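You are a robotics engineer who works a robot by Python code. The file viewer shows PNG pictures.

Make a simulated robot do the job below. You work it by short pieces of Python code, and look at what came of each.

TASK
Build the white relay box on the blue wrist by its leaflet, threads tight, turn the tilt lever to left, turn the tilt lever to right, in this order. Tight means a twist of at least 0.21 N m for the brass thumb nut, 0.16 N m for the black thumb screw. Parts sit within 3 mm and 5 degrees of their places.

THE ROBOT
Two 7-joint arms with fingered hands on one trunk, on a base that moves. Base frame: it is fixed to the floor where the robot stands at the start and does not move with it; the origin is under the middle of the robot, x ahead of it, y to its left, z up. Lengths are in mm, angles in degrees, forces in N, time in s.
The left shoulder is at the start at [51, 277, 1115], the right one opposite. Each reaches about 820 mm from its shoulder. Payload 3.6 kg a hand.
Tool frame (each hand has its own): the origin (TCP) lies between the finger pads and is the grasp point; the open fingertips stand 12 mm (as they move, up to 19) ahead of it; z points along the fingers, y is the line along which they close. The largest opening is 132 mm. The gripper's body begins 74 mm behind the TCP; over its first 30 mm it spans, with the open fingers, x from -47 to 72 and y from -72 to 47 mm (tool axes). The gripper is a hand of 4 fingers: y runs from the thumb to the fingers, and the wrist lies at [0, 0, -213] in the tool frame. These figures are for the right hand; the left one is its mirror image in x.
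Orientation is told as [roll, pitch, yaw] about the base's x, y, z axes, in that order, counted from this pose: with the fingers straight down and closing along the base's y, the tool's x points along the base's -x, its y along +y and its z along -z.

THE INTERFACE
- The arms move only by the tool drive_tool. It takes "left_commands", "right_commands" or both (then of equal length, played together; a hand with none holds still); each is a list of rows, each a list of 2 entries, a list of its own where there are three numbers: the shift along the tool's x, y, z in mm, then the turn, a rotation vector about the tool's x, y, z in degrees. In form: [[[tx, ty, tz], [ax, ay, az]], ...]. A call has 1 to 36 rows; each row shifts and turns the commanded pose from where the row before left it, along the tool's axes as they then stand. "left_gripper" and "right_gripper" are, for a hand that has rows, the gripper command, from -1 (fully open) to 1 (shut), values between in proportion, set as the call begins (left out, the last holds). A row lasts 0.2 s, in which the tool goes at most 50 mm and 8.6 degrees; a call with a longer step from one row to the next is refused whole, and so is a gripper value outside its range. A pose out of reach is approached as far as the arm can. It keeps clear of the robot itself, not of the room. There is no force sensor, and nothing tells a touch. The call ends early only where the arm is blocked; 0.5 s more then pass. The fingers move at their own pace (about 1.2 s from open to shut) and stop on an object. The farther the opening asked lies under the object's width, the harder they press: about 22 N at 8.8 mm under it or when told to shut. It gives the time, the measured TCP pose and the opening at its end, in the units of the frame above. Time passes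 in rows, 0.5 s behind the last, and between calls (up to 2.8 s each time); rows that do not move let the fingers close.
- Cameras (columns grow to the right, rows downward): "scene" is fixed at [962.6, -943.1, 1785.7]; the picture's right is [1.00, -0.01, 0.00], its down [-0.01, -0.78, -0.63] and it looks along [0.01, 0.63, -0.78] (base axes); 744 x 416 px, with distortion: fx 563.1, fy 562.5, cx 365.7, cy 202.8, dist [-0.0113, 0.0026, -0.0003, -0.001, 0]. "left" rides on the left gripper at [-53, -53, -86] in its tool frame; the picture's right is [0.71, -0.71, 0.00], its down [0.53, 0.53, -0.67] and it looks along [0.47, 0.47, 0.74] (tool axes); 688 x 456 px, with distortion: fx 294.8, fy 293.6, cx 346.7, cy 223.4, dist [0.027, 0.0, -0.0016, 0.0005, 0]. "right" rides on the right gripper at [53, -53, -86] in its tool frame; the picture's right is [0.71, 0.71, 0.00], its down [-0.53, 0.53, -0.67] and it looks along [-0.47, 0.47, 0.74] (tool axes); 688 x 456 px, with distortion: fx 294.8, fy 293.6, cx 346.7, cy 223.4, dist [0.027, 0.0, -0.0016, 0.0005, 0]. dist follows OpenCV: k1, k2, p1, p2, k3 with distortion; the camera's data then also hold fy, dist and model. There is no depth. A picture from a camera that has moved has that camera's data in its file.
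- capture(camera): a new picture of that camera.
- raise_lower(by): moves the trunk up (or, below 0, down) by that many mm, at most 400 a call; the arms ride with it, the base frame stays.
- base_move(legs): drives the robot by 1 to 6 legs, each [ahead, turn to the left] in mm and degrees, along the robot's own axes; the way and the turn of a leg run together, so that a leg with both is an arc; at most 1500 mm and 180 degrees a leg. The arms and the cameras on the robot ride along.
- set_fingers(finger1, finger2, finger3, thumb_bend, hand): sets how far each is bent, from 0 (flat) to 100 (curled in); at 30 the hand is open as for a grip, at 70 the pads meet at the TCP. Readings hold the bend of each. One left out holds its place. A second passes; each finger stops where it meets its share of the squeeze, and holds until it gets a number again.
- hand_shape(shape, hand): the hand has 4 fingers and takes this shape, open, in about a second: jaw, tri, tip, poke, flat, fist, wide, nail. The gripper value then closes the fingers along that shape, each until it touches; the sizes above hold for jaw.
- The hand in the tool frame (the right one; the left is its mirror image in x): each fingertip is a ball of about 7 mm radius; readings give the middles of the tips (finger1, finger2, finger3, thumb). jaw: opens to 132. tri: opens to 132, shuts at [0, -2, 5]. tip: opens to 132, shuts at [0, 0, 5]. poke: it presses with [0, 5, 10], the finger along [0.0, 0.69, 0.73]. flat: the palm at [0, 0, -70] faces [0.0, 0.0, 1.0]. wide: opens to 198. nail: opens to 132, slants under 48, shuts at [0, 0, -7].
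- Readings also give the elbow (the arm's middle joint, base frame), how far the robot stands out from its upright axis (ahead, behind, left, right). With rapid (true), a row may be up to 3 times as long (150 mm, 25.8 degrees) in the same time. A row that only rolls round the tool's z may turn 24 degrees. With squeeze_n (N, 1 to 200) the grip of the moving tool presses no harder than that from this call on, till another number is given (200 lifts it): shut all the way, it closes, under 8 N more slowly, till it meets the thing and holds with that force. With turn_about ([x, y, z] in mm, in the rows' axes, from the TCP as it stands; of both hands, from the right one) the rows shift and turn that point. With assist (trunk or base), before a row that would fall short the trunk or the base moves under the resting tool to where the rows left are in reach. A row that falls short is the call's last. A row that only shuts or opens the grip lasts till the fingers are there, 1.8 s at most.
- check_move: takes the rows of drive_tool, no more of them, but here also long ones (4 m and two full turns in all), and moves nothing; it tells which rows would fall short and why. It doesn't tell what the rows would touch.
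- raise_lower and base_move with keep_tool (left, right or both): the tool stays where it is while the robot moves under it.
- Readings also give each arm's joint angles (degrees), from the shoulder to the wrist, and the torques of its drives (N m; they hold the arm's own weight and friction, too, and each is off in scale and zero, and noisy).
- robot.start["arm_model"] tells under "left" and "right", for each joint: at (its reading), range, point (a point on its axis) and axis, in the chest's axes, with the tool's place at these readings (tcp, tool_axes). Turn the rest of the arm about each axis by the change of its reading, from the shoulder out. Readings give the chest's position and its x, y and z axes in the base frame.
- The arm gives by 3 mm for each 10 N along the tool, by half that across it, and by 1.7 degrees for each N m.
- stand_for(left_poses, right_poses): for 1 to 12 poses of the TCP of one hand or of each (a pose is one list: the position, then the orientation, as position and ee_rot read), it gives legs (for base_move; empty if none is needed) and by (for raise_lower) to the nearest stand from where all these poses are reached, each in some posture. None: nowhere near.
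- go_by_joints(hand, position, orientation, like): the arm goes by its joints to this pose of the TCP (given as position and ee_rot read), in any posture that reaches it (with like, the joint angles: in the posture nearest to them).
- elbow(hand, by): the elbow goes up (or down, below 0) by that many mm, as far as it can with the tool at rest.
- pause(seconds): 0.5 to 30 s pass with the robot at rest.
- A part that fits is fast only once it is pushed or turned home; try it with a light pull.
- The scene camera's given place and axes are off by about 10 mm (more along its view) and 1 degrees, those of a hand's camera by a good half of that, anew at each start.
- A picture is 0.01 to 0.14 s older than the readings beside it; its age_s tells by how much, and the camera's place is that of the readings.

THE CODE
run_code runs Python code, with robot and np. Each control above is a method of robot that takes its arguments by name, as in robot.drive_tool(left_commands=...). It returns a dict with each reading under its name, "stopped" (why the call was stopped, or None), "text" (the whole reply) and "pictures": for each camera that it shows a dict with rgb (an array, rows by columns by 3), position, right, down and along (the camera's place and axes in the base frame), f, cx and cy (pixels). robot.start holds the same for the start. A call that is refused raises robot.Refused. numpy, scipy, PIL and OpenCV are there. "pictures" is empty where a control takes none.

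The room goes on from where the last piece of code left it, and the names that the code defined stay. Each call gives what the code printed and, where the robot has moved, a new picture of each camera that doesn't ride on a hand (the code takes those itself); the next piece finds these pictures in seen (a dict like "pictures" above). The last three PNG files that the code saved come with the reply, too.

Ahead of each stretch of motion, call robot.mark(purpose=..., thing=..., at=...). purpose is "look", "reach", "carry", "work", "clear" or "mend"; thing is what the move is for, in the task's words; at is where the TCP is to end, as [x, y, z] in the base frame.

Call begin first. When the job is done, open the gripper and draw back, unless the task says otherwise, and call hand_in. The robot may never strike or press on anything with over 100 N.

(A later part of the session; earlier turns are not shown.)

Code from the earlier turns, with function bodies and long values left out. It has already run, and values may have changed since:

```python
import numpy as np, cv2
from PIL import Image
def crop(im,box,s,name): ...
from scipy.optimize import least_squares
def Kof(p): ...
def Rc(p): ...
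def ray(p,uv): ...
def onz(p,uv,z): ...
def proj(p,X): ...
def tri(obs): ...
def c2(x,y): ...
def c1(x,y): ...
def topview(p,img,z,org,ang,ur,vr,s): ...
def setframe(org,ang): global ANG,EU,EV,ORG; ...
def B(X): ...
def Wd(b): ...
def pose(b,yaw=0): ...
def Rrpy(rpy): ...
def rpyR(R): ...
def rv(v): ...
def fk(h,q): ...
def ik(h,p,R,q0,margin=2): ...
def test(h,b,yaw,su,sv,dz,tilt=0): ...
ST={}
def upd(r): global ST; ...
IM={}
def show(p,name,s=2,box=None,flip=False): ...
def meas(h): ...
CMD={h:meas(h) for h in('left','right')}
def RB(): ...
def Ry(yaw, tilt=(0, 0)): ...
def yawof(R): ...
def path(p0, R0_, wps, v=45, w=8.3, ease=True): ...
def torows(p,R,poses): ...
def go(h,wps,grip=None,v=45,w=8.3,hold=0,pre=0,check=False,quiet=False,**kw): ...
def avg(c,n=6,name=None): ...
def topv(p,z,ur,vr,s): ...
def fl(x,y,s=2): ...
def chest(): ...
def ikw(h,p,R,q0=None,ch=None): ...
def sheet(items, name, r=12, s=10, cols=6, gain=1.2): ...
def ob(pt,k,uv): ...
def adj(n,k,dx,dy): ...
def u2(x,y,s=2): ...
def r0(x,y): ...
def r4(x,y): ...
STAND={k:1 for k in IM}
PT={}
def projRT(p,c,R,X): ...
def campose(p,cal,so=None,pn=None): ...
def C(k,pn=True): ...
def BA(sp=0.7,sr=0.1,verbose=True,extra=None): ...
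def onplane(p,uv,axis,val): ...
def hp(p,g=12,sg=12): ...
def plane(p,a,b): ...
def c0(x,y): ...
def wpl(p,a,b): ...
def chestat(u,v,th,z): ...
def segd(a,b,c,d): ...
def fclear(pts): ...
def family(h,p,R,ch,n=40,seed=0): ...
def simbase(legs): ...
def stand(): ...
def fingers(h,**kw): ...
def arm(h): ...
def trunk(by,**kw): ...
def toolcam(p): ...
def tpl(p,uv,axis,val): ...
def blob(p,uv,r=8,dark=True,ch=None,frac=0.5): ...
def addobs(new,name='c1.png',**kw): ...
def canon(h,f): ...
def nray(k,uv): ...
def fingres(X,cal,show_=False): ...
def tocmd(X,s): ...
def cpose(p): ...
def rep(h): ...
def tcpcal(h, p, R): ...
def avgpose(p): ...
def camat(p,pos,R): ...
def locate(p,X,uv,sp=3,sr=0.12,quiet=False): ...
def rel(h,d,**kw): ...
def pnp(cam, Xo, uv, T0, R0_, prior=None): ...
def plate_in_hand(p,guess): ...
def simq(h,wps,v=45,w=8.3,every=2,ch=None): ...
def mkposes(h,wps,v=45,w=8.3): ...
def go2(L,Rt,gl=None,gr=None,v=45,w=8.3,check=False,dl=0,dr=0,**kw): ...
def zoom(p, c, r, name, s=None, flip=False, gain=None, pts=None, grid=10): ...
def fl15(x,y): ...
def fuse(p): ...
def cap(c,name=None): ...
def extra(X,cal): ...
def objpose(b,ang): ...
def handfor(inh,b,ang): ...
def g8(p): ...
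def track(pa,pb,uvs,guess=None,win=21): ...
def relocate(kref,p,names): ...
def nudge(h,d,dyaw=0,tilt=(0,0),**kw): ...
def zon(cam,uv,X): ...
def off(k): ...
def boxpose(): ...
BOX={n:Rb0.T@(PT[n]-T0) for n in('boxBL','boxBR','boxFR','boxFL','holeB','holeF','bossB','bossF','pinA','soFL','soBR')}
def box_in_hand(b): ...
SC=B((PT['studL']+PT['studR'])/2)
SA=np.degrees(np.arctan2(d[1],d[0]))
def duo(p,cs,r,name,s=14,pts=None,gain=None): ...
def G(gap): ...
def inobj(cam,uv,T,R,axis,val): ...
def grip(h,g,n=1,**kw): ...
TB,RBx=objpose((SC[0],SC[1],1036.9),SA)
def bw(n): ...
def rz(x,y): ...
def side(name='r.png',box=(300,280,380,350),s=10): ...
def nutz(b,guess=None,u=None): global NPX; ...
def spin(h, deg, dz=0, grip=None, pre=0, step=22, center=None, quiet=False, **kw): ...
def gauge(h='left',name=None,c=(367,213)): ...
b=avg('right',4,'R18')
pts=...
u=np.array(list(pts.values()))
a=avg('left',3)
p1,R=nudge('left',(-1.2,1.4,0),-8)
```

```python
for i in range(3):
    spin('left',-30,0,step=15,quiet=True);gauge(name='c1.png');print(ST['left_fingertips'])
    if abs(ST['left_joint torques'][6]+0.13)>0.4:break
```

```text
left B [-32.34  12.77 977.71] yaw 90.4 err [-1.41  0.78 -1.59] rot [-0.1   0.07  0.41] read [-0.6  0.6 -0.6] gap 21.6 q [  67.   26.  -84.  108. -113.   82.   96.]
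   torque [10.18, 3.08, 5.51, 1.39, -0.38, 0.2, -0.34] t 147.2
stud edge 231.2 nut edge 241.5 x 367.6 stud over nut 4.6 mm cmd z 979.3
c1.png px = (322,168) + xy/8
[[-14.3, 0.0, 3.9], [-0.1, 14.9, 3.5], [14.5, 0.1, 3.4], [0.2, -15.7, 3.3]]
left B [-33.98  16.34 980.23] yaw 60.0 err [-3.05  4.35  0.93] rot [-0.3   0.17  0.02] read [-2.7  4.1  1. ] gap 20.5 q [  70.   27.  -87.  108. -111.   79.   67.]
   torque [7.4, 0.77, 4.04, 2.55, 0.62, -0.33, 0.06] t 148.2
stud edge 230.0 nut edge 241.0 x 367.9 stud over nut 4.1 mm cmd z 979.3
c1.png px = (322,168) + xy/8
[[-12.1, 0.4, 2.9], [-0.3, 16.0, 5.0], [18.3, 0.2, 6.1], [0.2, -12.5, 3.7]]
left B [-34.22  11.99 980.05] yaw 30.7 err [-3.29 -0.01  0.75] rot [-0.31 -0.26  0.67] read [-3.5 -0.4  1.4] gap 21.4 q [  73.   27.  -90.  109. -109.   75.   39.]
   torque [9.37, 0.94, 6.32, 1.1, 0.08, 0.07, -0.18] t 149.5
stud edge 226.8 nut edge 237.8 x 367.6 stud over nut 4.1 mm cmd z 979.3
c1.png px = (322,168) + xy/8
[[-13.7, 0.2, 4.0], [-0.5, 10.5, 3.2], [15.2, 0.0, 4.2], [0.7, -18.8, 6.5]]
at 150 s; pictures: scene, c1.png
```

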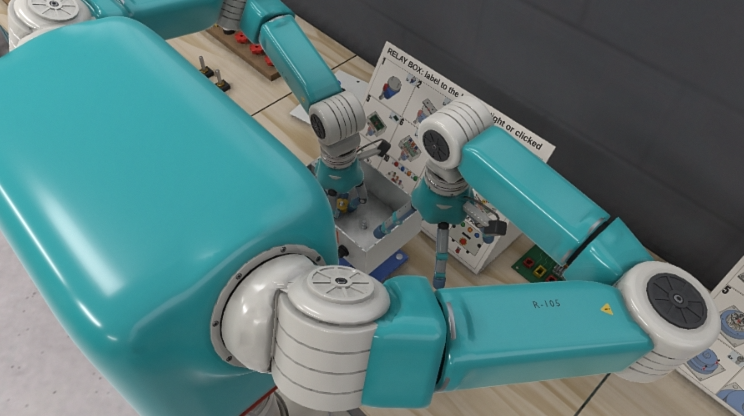

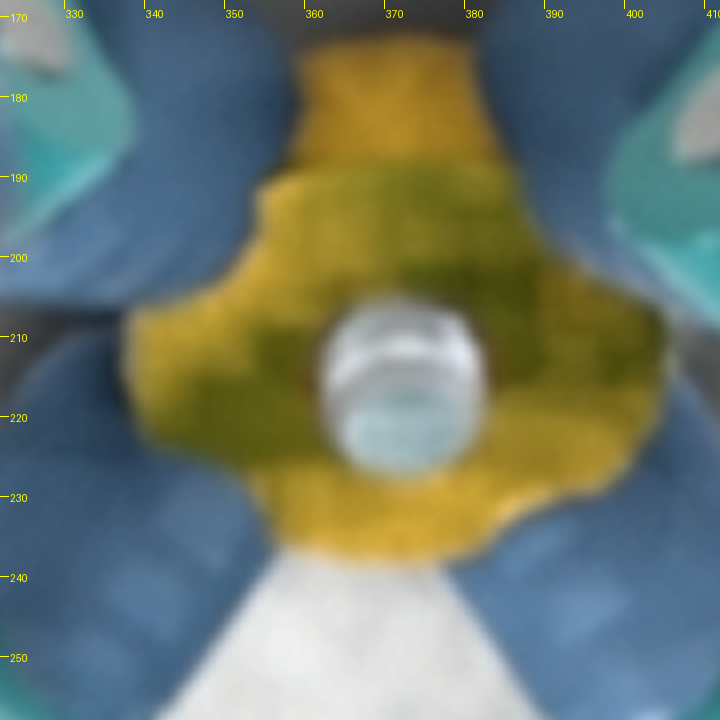

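```python
spin('left',120,2.5,grip=G(33),pre=1,step=23,quiet=True);gauge(name='c1.png')
b=avg('right',6,'R19');f=track(IM['R16'],b,u,win=15)-u;print({n:x.round(1).tolist() for n,x in zip(pts,f)})
zoom(b,(338,290),22,'c2.png')
```

```text
left B [-33.58  12.72 979.69] yaw 149.9 err [-2.65  0.74 -2.11] rot [ 0.15 -0.03 -0.11] read [-1.4  1.  -1.4] gap 32.8 q [  60.   25.  -76.  109. -118.   90.  152.]
   torque [9.23, 2.87, 5.28, 2.34, 0.47, 0.16, -0.04] t 152.0
stud edge 234.2 nut edge 243.5 x 364.6 stud over nut 5.1 mm cmd z 981.8
c1.png px = (322,168) + xy/8
{'wbBR': [0.0, 0.9], 'wbFR': [-0.2, 0.7], 'knob': [0.3, 0.1], 'bossF': [-1.9, -1.7], 'FL': [-1.5, -2.4], 'FR': [-0.5, 0.4], 'botFL': [-0.7, -1.5], 'botFR': [1.3, -1.1], 'BR': [-0.9, 1.5], 'BL': [-31.0, 58.3], 'leaf': [-0.2, 0.9]}
c2.png px = (316,268) + xy/27
at 152 s; pictures: scene, c1.png, c2.png
```

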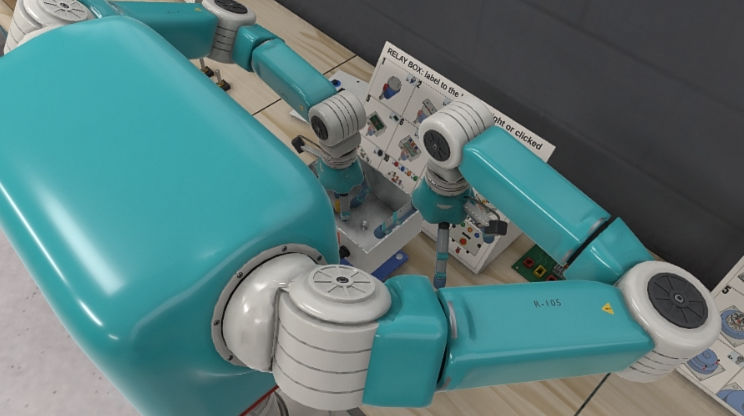

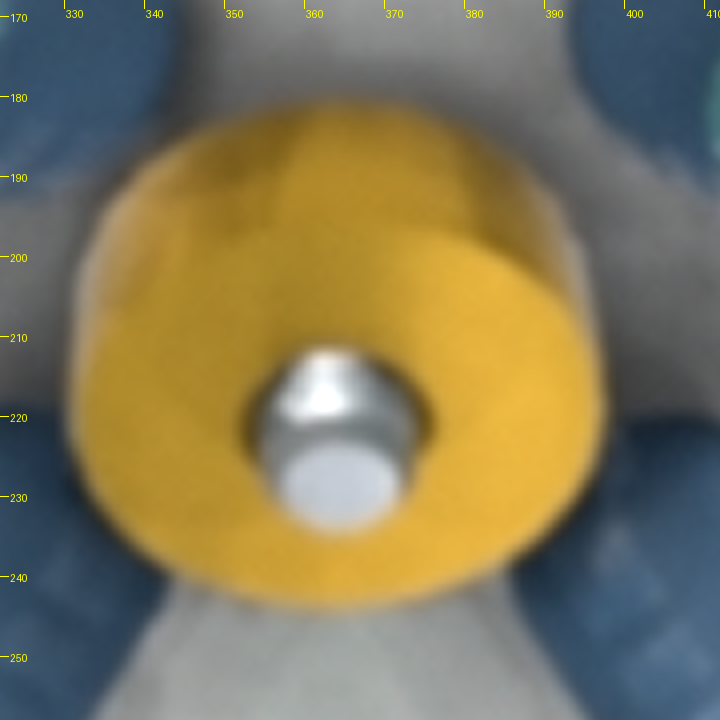

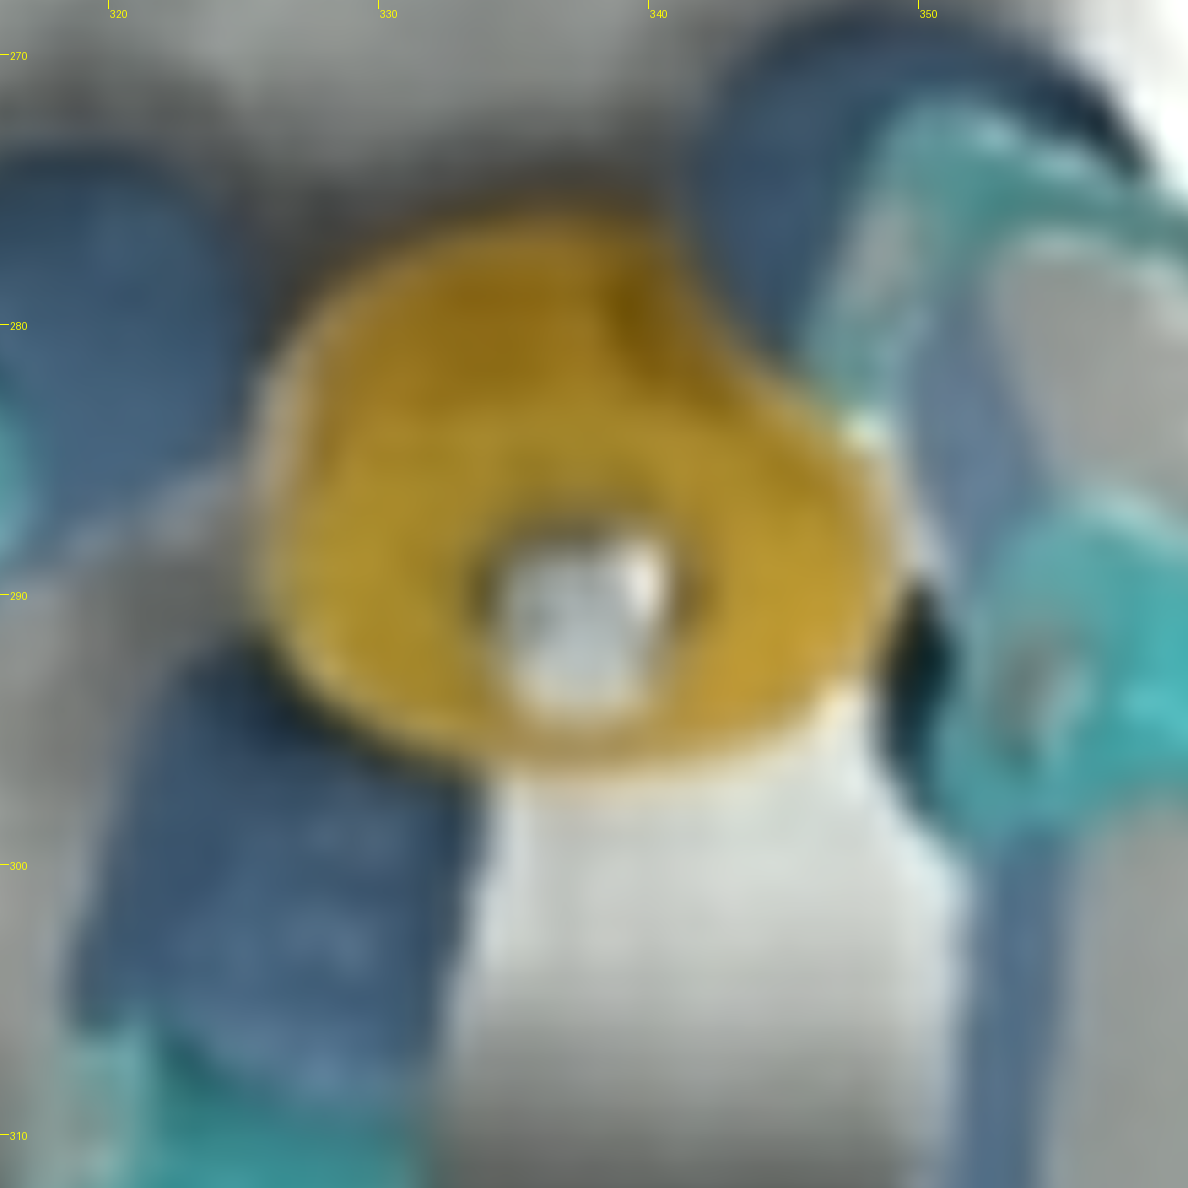

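```python
go('left',[((-28.2,11.5,981.6),158)]);g=gauge()
spin('left',-315,0,grip=G(20),pre=1,step=23,quiet=True,squeeze_n=15);g=gauge(name='c1.png');print(ST['left_bend'],ST['left_fingertips'])
```

```text
left joints allow a turn about the tool's z of: [340.0, -30.0]
left B [-30.15  13.37 980.87] yaw 158.0 err [-1.95  1.87 -0.73] rot [-0.33  0.24 -0.  ] read [-1.4  2.2 -1.2] gap 32.7 q [  58.   24.  -75.  108. -118.   91.  160.]
stud edge 230.2 nut edge 240.0 x 367.4 stud over nut 4.9 mm cmd z 981.6
left B [-29.39  14.86 978.35] yaw -157.0 err [-1.19  3.36 -3.25] rot [-0.13  0.08  0.  ] read [-0.6  3.9 -2.9] gap 21.4 q [  89.   24. -106.  108. -100.   58. -144.]
   torque [10.23, 2.1, 6.43, 2.33, 0.63, -0.14, -0.1] t 156.0
stud edge 223.5 nut edge 235.0 x 368.9 stud over nut 3.8 mm cmd z 981.6
c1.png px = (322,168) + xy/8
[65.0, 67.0, 67.0, 64.0] [[-15.2, -0.1, 3.9], [1.0, 12.7, 4.2], [13.8, -0.5, 3.0], [-0.1, -17.4, 4.8]]
at 156 s; pictures: scene, c1.png
```

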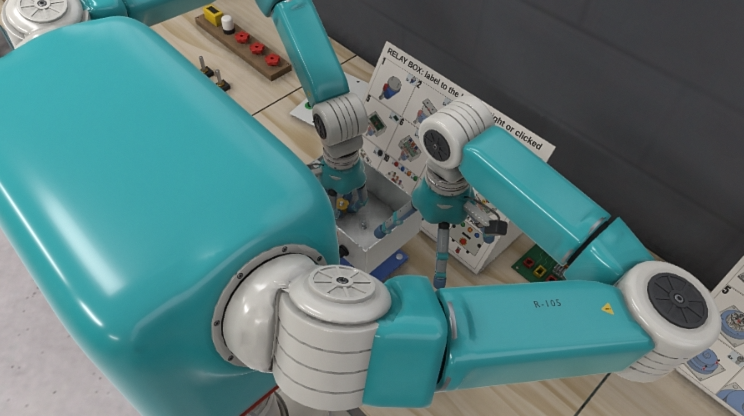

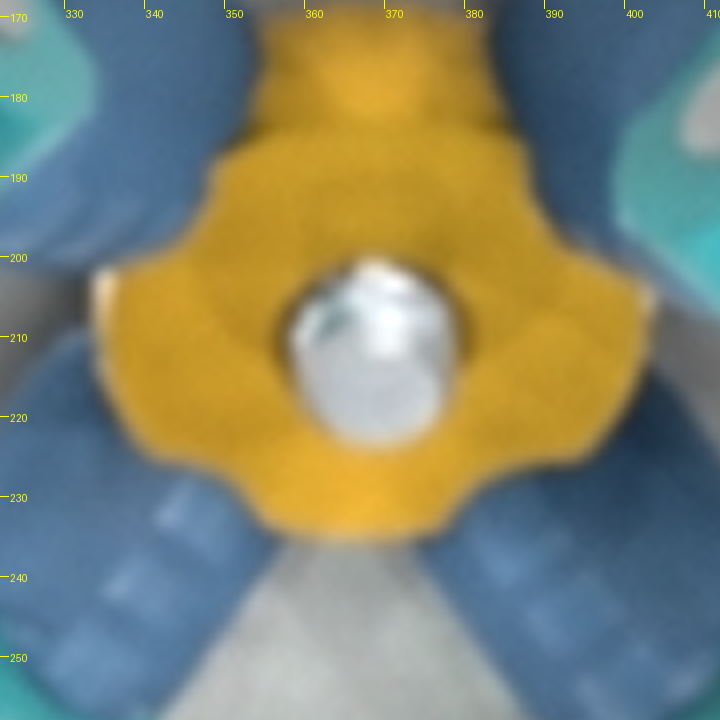

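```python
grip('left',G(33));rep('left');gauge(name='c1.png')
b=avg('right',8,'R20');f=track(IM['R16'],b,u,win=15)-u;print({n:x.round(1).tolist() for n,x in zip(pts,f)})
ims=[]
for k in('R18','R19','R20'):
    zoom(IM[k],(338,288),18,'t.png',s=14,grid=2);ims.append(np.array(Image.open('t.png')))
Image.fromarray(np.hstack(ims)).save('c2.png');import os;os.remove('t.png')
```

```text
left t 157.3 gap 33.5 [61.0, 61.0, 61.0, 59.0] [[-21.9, -0.1, 5.3], [-0.1, 22.1, 5.0], [21.9, 0.1, 4.9], [0.4, -22.4, 4.8]]
left B [-30.62  11.93 978.26] yaw -156.9 err [-2.42  0.43 -3.34] rot [-0.09  0.06  0.13] read [-2.   1.2 -3.9] gap 33.5 q [  89.   24. -106.  108. -100.   58. -144.]
stud edge 225.8 nut edge 237.0 x 374.9 stud over nut 4.0 mm cmd z 981.6
c1.png px = (322,168) + xy/8
{'wbBR': [0.0, 1.0], 'wbFR': [-0.3, 0.8], 'knob': [-1.1, 2.8], 'bossF': [-0.8, 9.0], 'FL': [1.4, 9.1], 'FR': [-0.1, 2.3], 'botFL': [-1.0, 5.0], 'botFR': [2.9, 5.0], 'BR': [0.5, -0.5], 'BL': [-23.2, 65.1], 'leaf': [-0.2, 1.0]}
t.png px = (320,270) + xy/14
t.png px = (320,270) + xy/14
t.png px = (320,270) + xy/14
at 157 s; pictures: scene, c1.png, c2.png
```

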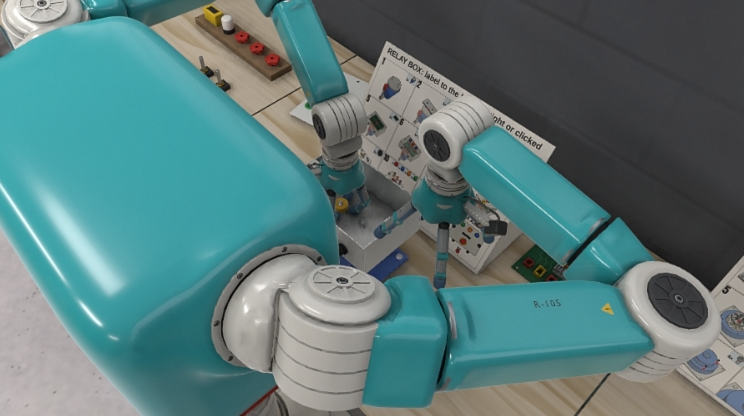

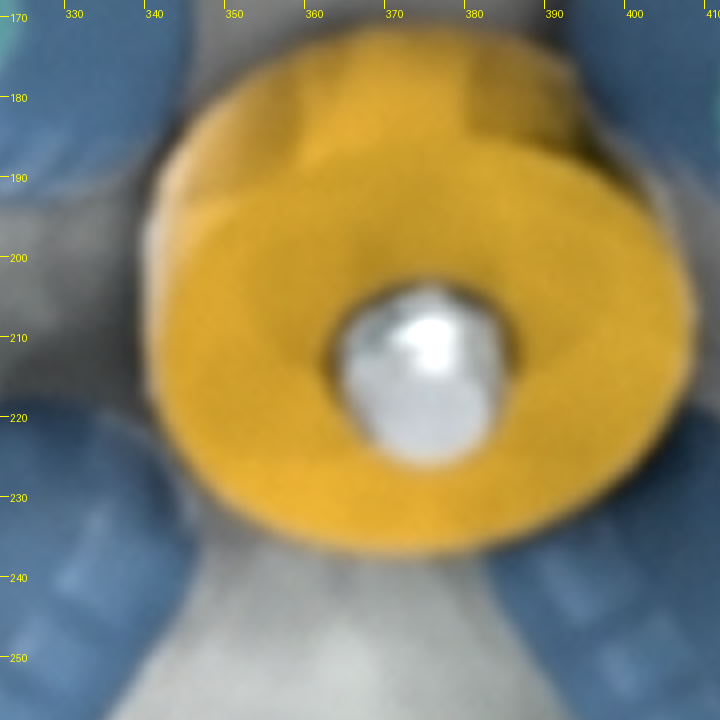

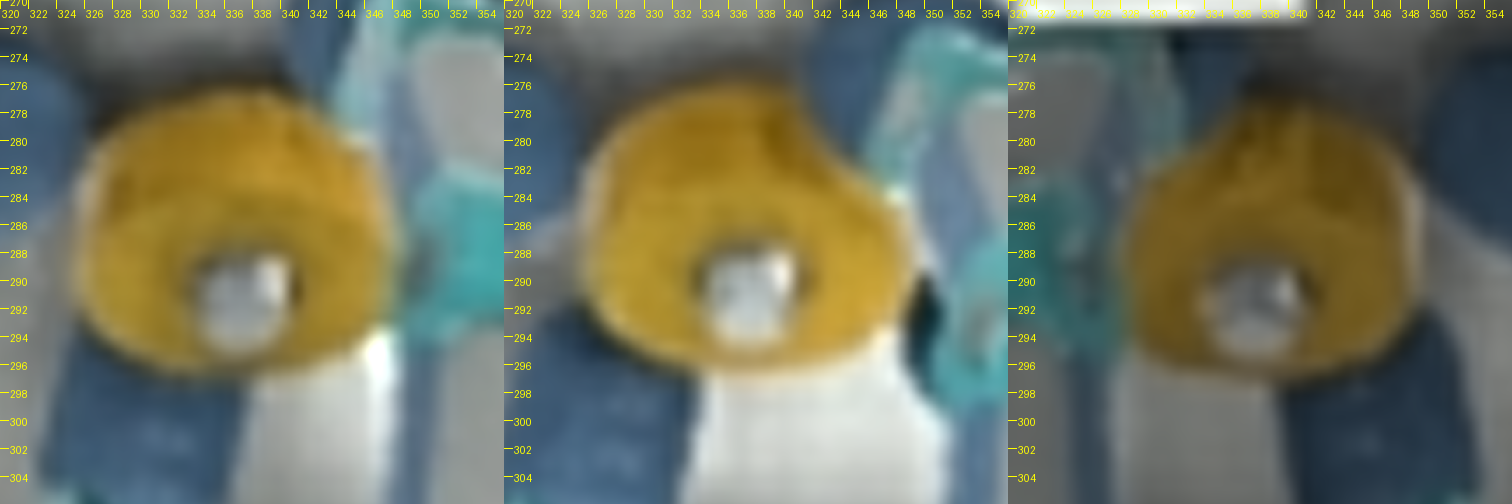

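```python
robot.mark(purpose='reach',thing='brass thumb nut',at=list(PT['nutA']))
n=B(PT['nutA']);print(n)
p0=B(CMD['left'][0])
wp=[(p0+[-1,0,14],None,14),(p0+[-1,0,90],-157),((-190,-50,1060),-90),((-330,-110,990),20),((n[0]+1.5,n[1]-1,915),135)]
r=go('left',wp,check=True,w=20)
```

```text
[-389.01 -127.91  852.06]
20 left hand would fall short: row 10, 11, 12, 13, 14 (row 10: joint 3, 4 at its end (1 is at the shoulder); short by 17.0 mm and 11.0 degrees; another posture of the arm reaches the last pose; with assist the robot looks for a place from which the rows are in reach)
left fingertips at the last pose, as now bent (base frame): [[563.0, -135.0, 907.0], [583.0, -158.0, 907.0], [607.0, -137.0, 907.0], [586.0, -113.0, 907.0]]
at 157 s; pictures: scene
```

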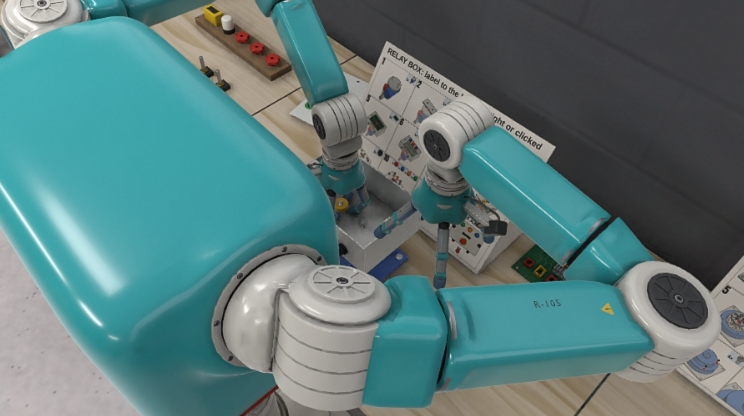

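```python
wp=[(p0+[-1,0,14],None,14),(p0+[-1,0,85],-150),((-190,20,1060),-90),((-340,-10,975),-15),((n[0]+1.5,n[1]-1,905),45)]
r=go('left',wp,check=True,w=15)
if 'fall short' not in r['text']:
    go('left',wp,w=15,rapid=True,grip=G(42))
    a=avg('left',3,'L19');STAND['L19']=3;show(a,'l.png',2)
    b=avg('right',6,'R21');STAND['R21']=3;f=track(IM['R16'],b,u,win=15)-u;print({n:x.round(1).tolist() for n,x in zip(pts,f)});show(b,'r.png',3,(180,130,500,440),flip=True)
```

```text
17 every row is in reach
left fingertips at the last pose, as now bent (base frame): [[585.0, -114.0, 898.0], [562.0, -135.0, 898.0], [583.0, -158.0, 898.0], [607.0, -137.0, 898.0]]
left joints allow a turn about the tool's z of: [220.0, -150.0]
left B [-388.81 -127.68  902.52] yaw 45.0 err [-1.3   1.23 -2.48] rot [-0.2  -0.16 -0.01] read [-1.7  0.2 -2.8] gap 42.4 q [  45.   88. -106.  130. -141.   44.   29.]
{'wbBR': [-0.7, 0.6], 'wbFR': [-0.8, 0.7], 'knob': [-1.1, 2.3], 'bossF': [-2.1, 8.1], 'FL': [-2.1, 8.4], 'FR': [-0.9, 1.7], 'botFL': [-1.6, 4.5], 'botFR': [2.4, 4.2], 'BR': [0.1, -1.1], 'BL': [-1.8, 17.6], 'leaf': [-1.0, 0.5]}
at 161 s; pictures: scene, l.png, r.png
```

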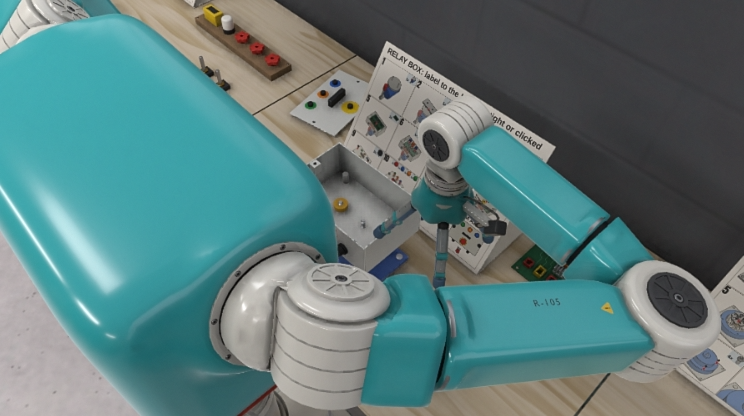

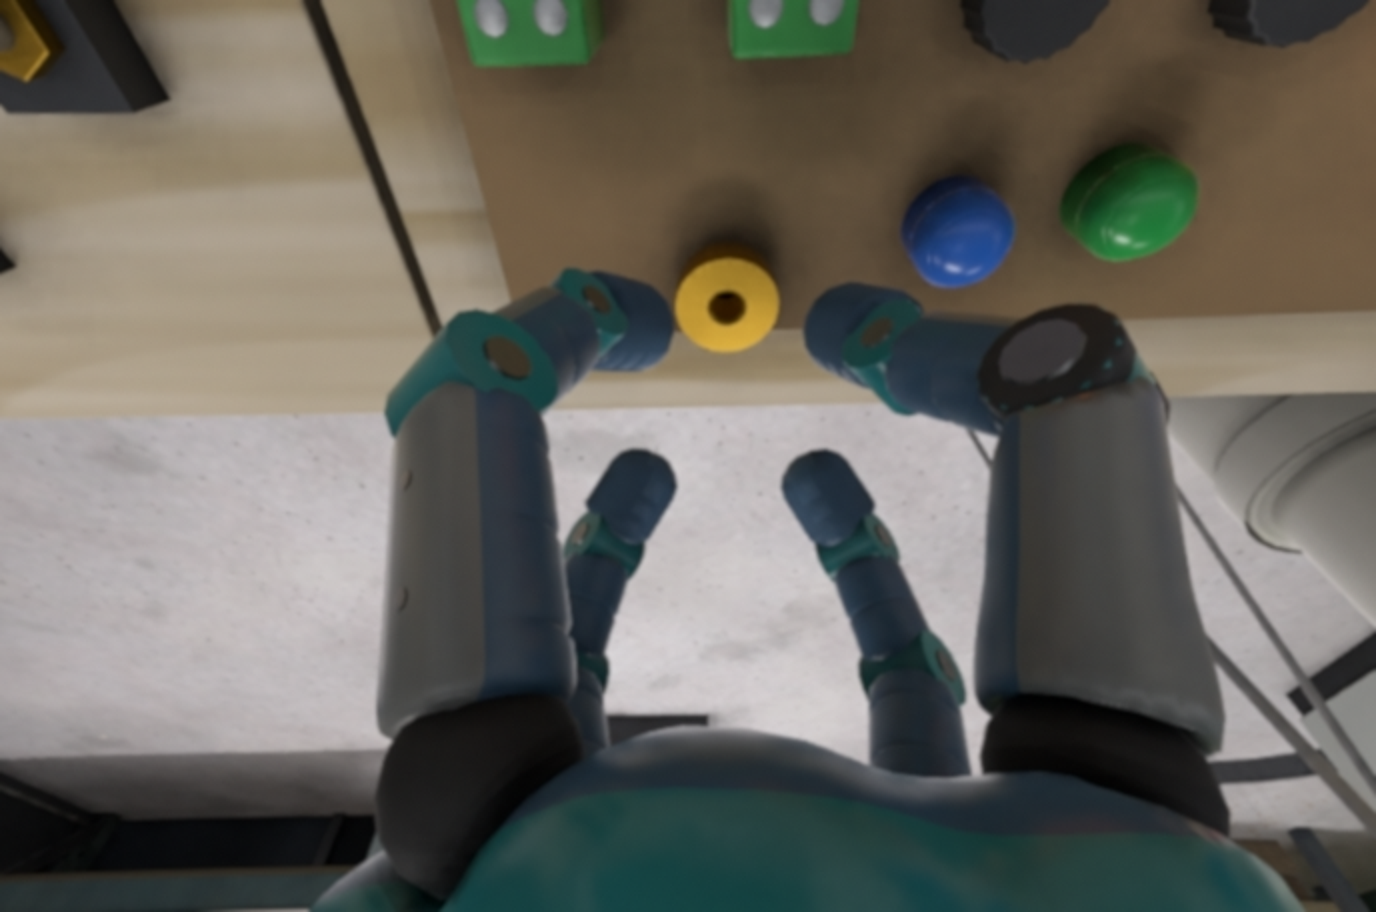

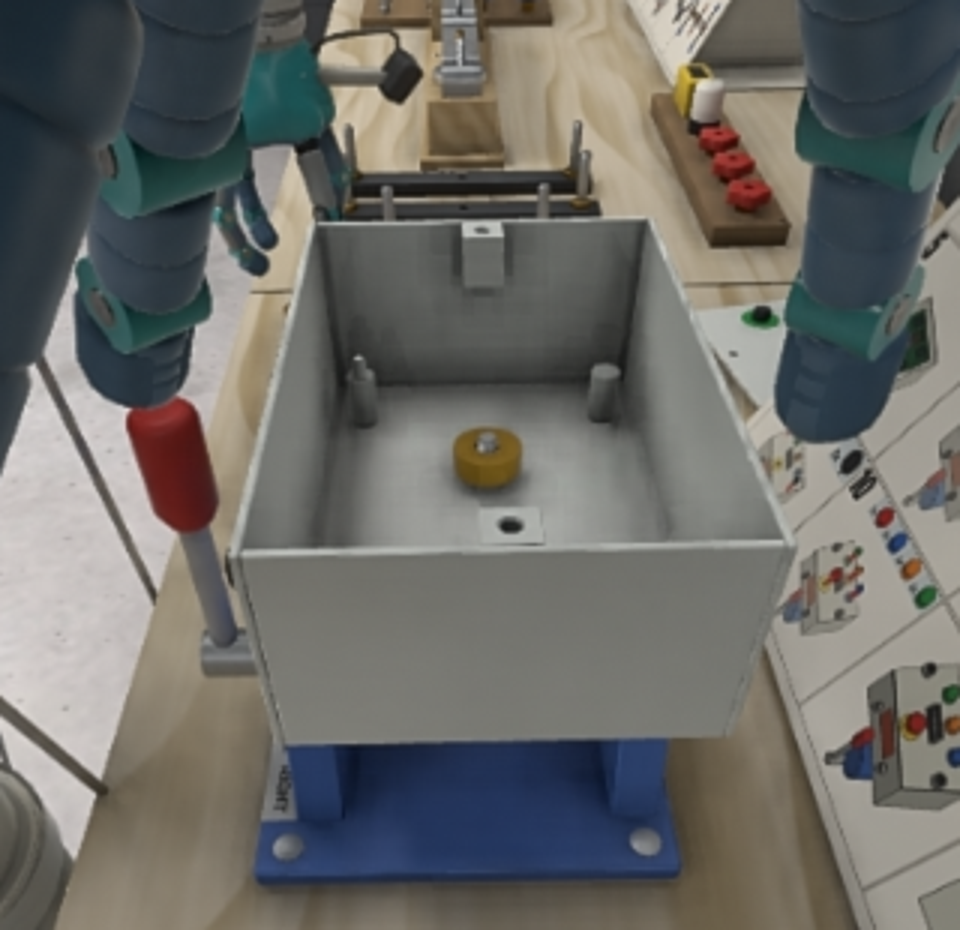

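```python
def rq(x,y): return (500-(x+.5)/3-.5,440-(y+.5)/3-.5)
X,e=tri([(C('R6'),fl(442,341)),(C('L10',False),u2(208,195,1.5)),(C('R21',False),rq(203,655))]);print('shaft end',B(X),e)
AXZ=B(X)[2]
def boxmodel(th,du=0,dv=0,dyaw=0):
    A=Wd((SC[0],SC[1],AXZ));Rn=RB()@rv([0,0,np.radians(SA)]);Rt=Rn@rv([0,np.radians(th),0])
    return A+Rt@[du,dv,1036.9-AXZ],Rt@rv([0,0,np.radians(dyaw)])
def fitbox(p,boxobs,statobs=(),sp=1.2,sr=0.3,show_=None,extraobs=()):
    # joint fit of the hand's pose and the wrist's tilt; returns hand pose and sets the box pose
    global TB,RBx,BP
    p0,R0_=avgpose(p);Xb=np.array([BOX[n] if isinstance(n,str) else n for n,_ in boxobs]);ub=np.array([q for _,q in boxobs],float)
    Xs=np.array([PT[n] for n,_ in statobs]).reshape(-1,3);us=np.array([q for _,q in statobs],float).reshape(-1,2)
    def f(x):
        c,R=tcpcal(p['cam'],p0+x[:3],rv(np.radians(x[3:6]))@R0_);T,Rb=boxmodel(*x[6:])
        return np.r_[(projRT(p,c,R,np.r_[T+Xb@Rb.T,Xs])-np.r_[ub,us]).ravel()/0.5,x[:3]/sp,x[3:6]/sr,(x[6:]-BP)/BPS]
    s=least_squares(f,np.r_[np.zeros(6),BP],loss='soft_l1',f_scale=2);x=s.x;BP=x[6:].copy();TB,RBx=boxmodel(*BP)
    print('box tilt,du,dv,dyaw',BP,'hand shift',RB().T@x[:3],x[3:6],'res',(f(x)[:-10]*.5).round(1))
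    if show_:sheet([(str(n),p,q) for n,q in list(boxobs)+list(statobs)],show_,r=15,s=8)
    return p0+x[:3],rv(np.radians(x[3:6]))@R0_
BP=np.zeros(4);BPS=np.array([3,.5,.5,.6])
b=IM['R21']
fitbox(b,[('bossF',blob(b,rq(511,525),8)),('bossB',blob(b,rq(482,230),5)),('boxFL',rq(229,552)),('boxFR',rq(797,541)),('boxBL',rq(315,222)),('boxBR',rq(649,218)),('pinA',rq(359,358)),('soBR',rq(605,371)),([-30,0,982.9-1036.9],rq(486,438))],[('wbBR',rq(644,842)),('wbFR',rq(287,846))],show_='c1.png')
a=IM['L19'];nA=blob(a,u2(727,306),14,frac=.3);X=B(onz(C('L19',False),nA,852));print(nA,X,B(a['tcp']))
d=X-B(a['tcp']);d[2]=853.3-B(a['tcp'])[2];print(d)
rel('left',d,v=18)
grip('left',G(20),squeeze_n=12)
```

```text
shaft end [   0.15 -113.56  891.04] [0.1, 2.4, 2.6]
box tilt,du,dv,dyaw [-2.47  0.    0.24  0.46] hand shift [-0.19 -0.71 -0.38] [ 0.12 -0.15  0.13] res [-0.2  1.4 -0.3 -0.5  0.  -0.2  0.4 -0.6  1.8 -0.2 -0.5  0.2 -0.3 -0.3  0.1  0.1  0.   0.5 -0.2  0.1  0.  -0. ]
[363.06 153.13] [-388.76 -127.02  852.  ] [-388.81 -127.68  902.52]
[  0.06   0.66 -49.22]
left joints allow a turn about the tool's z of: [240.0, -230.0]
left B [-388.86 -127.33  852.94] yaw 45.0 err [-1.4   0.92 -2.84] rot [-0.22 -0.19 -0.01] read [-1.4  0.8 -3.2] gap 42.5 q [  42.   80. -108.  122. -145.   41.   33.]
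left t 163.1 gap 29.5 [64.0, 64.0, 64.0, 61.0] [[-17.3, 0.4, 4.5], [0.0, 16.9, 3.1], [17.7, -0.4, 3.9], [-0.3, -17.6, 4.1]]
at 163 s; pictures: scene, c1.png
```

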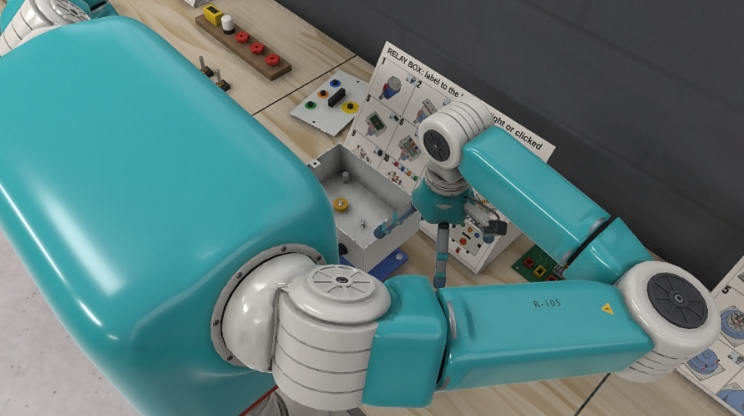

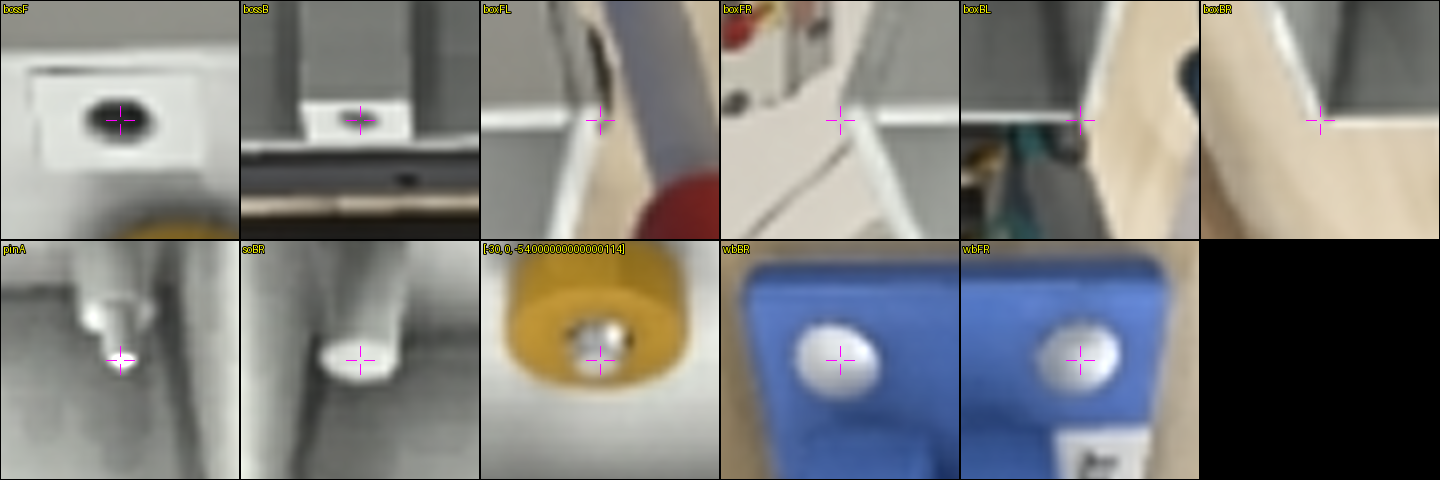

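```python
def bR(yaw): return RBx@RB().T@Ry(yaw)
def bp(x): return B(TB+RBx@np.array(x,float))
def tobox(X): return RBx.T@(np.array(X)-TB)
ERR={'left':np.array([-1.4,1.2,-2.2]),'right':np.array([-1.8,0,-1.2])}
robot.mark(purpose='carry',thing='brass thumb nut',at=list(Wd(bp((30,0,-53)))))
p0=B(CMD['left'][0])
wp=[(p0+[0,0,25],None,13),((-330,-20,985),75),((-180,20,1072),115),(bp((30,0,40))-ERR['left'],bR(150)),(bp((30,0,-24))-ERR['left'],bR(158),25)]
r=go('left',wp,check=True)
if 'fall short' not in r['text']:
    go('left',wp,squeeze_n=15)
    a=avg('left',4,'L20');STAND['L20']=3;show(a['rgb']*1.2,'l.png',2)
    c=C('L20',False)
    for n in BOX:print(n,(proj(c,bw(n))[0]*2+.5).round())
    zn=zoom(a,(364,185),55,'c1.png')
```

```text
19 every row is in reach
left fingertips at the last pose, as now bent (base frame): [[951.0, -353.0, 1010.0], [974.0, -362.0, 1011.0], [984.0, -339.0, 1010.0], [960.0, -329.0, 1009.0]]
left joints allow a turn about the tool's z of: [340.0, -20.0]
left B [  22.98   14.81 1012.99] yaw 160.2 err [-2.22  0.85 -3.29] rot [-0.23 -0.02 -0.13] read [-1.9  1.9 -2.9] gap 28.5 q [  76.   20.  -85.  104. -106.   78.  169.]
boxBL [-1.10e+07 -3.25e+08]
boxBR [3678. -920.]
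boxFR [847. 757.]
boxFL [303. 653.]
holeB [859.  69.]
holeF [728. 319.]
bossB [ 2582. -1895.]
bossF [622. 691.]
pinA [ 711. -662.]
soFL [478. 427.]
soBR [1371.  -59.]
pinB [828. 550.]
c1.png px = (309,130) + xy/10
at 167 s; pictures: scene, l.png, c1.png
```

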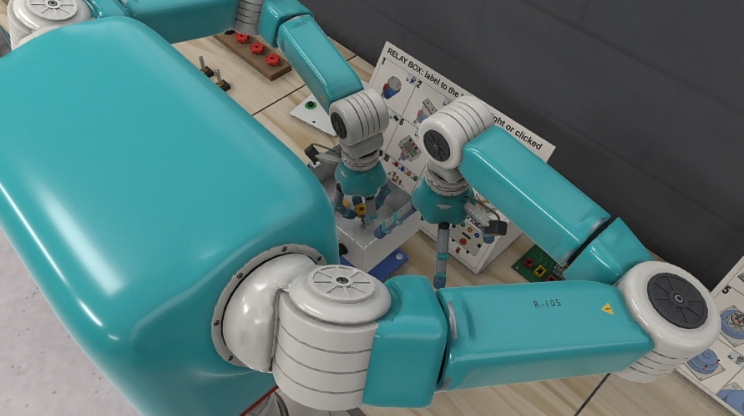

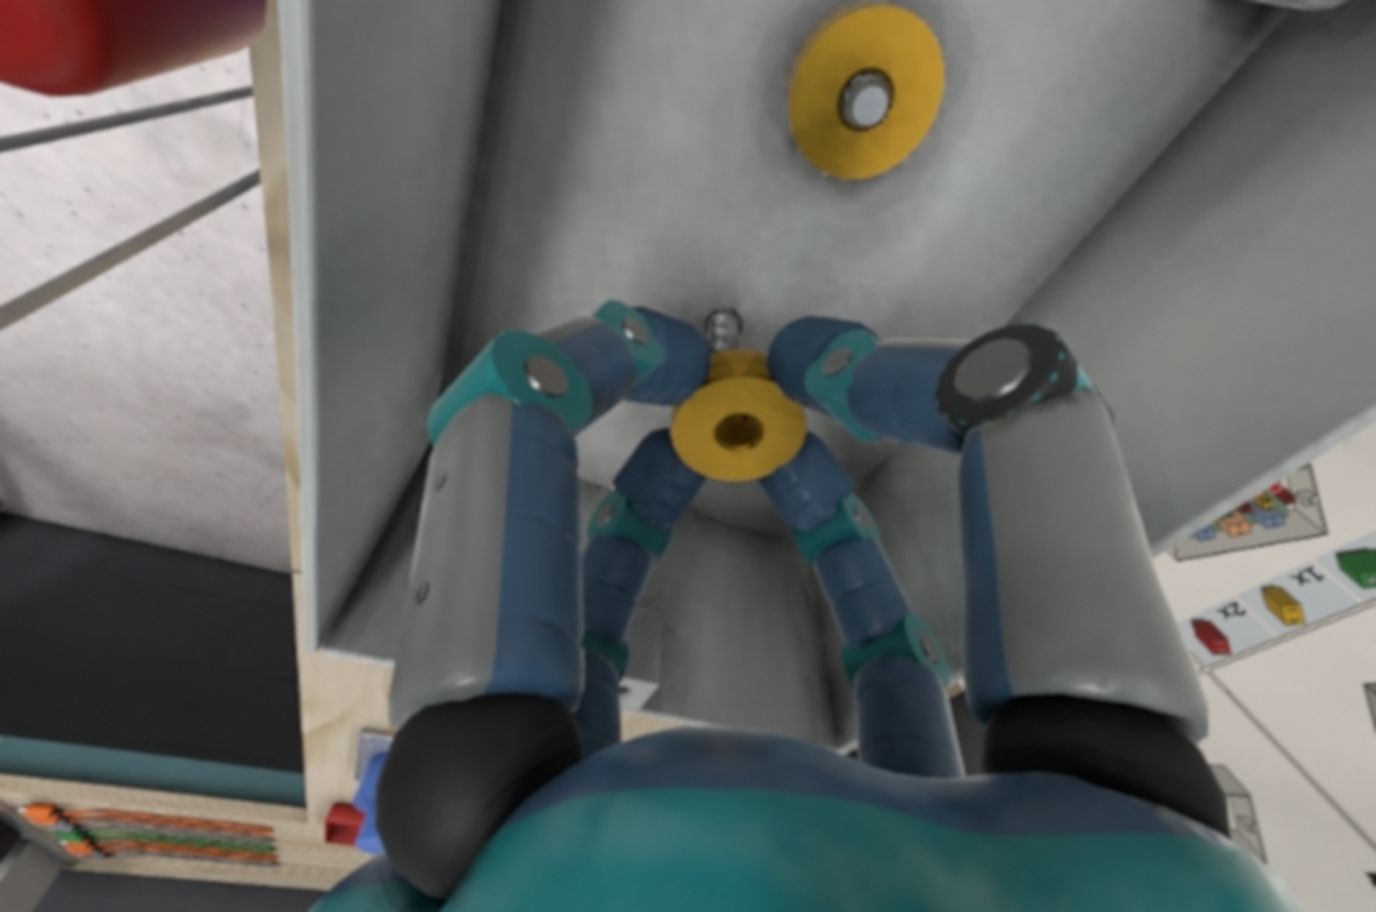

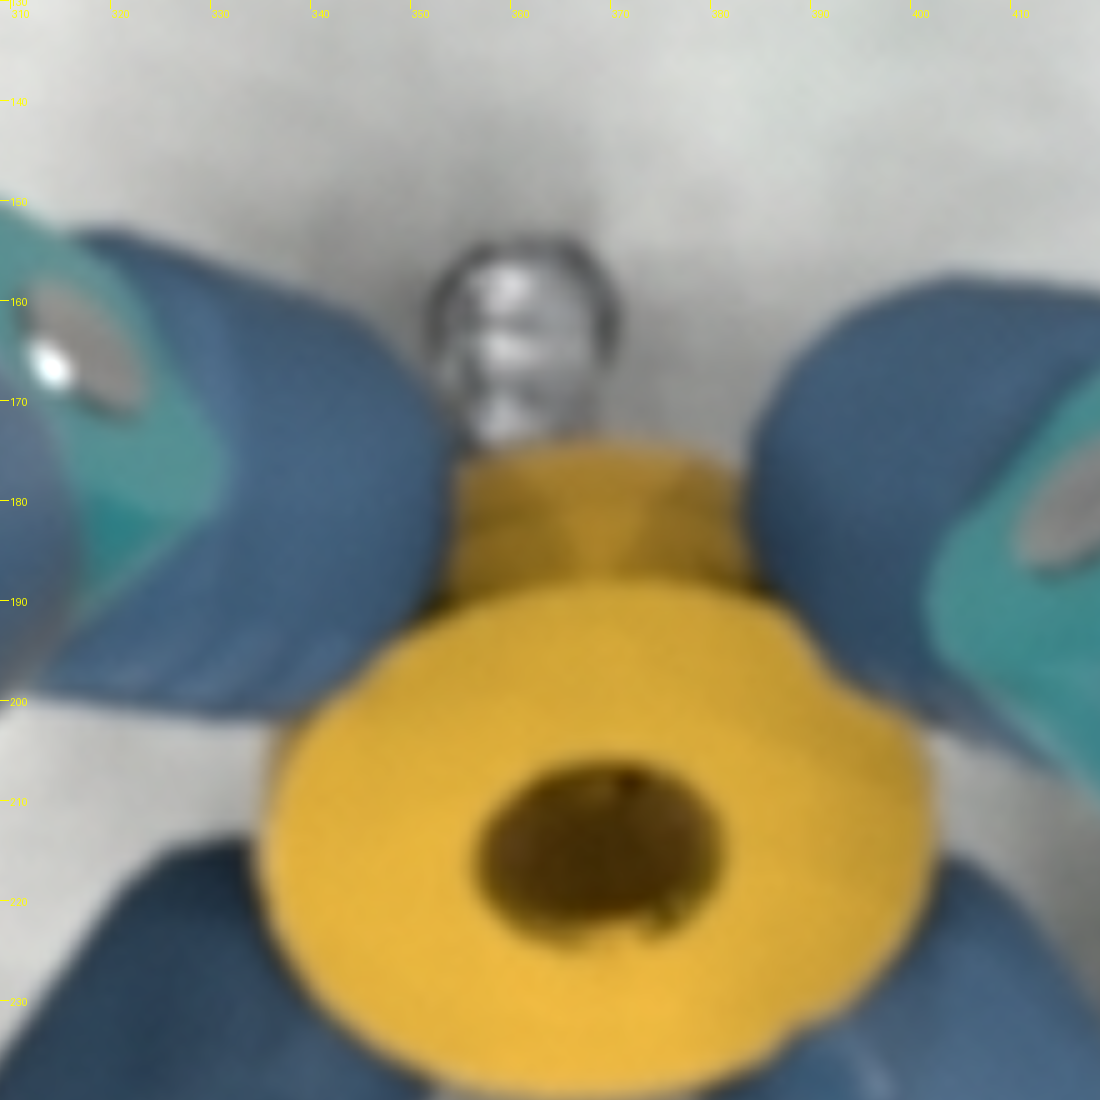

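```python
import inspect
show(IM['L20'],'a.png',2)
```

```text
at 167 s; pictures: a.png
```

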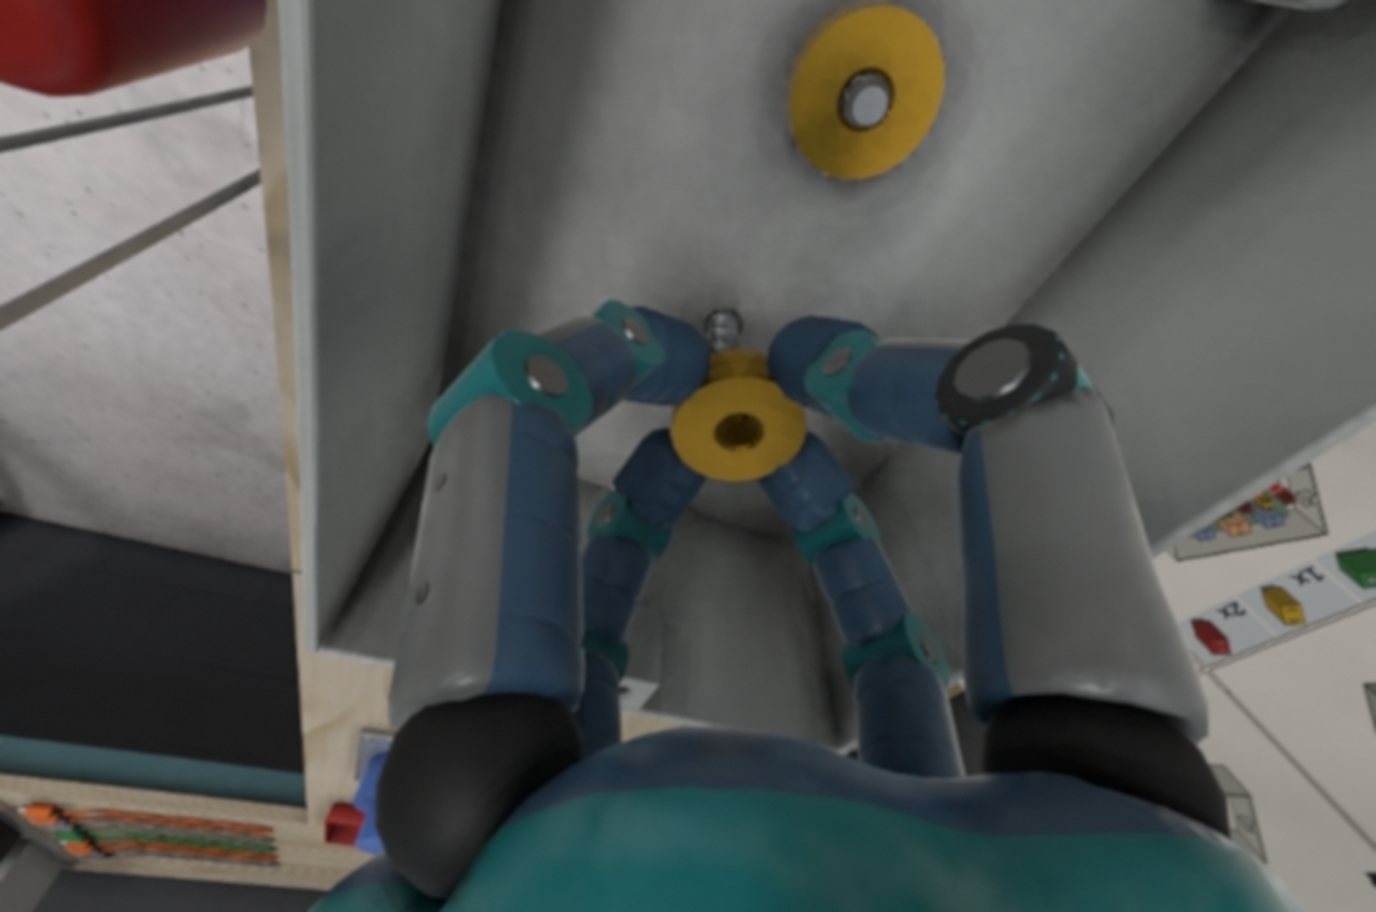

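```python
print({k:np.round(v,1) for k,v in BOX.items()})
p=IM['L20']
zoom(p,(361,165),20,'a.png',s=16)
zoom(p,(434,50),45,'b.png',s=8)
zoom(p,u2(620,690),25,'c.png',s=12)
```

```text
{'boxBL': array([-104.6,  -69.5,   -0.1]), 'boxBR': array([-105.1,   69.5,    0.1]), 'boxFR': array([104.8,  69.1,  -0. ]), 'boxFL': array([104.9, -69.1,   0. ]), 'holeB': array([-30.1,   0.2, -72.6]), 'holeF': array([ 29.9,   0.2, -72.6]), 'bossB': array([-94.2,   0.2,  -0.2]), 'bossF': array([94.2,  0.1, -0.1]), 'pinA': array([-71.9, -50.9, -42.4]), 'soFL': array([ 72. , -51.2, -49.4]), 'soBR': array([-71.3,  51.9, -49.1]), 'pinB': array([ 71.9,  50.9, -42.4])}
a.png px = (341,145) + xy/16
b.png px = (389,5) + xy/8
c.png px = (285,320) + xy/12
at 167 s; pictures: a.png, b.png, c.png
```

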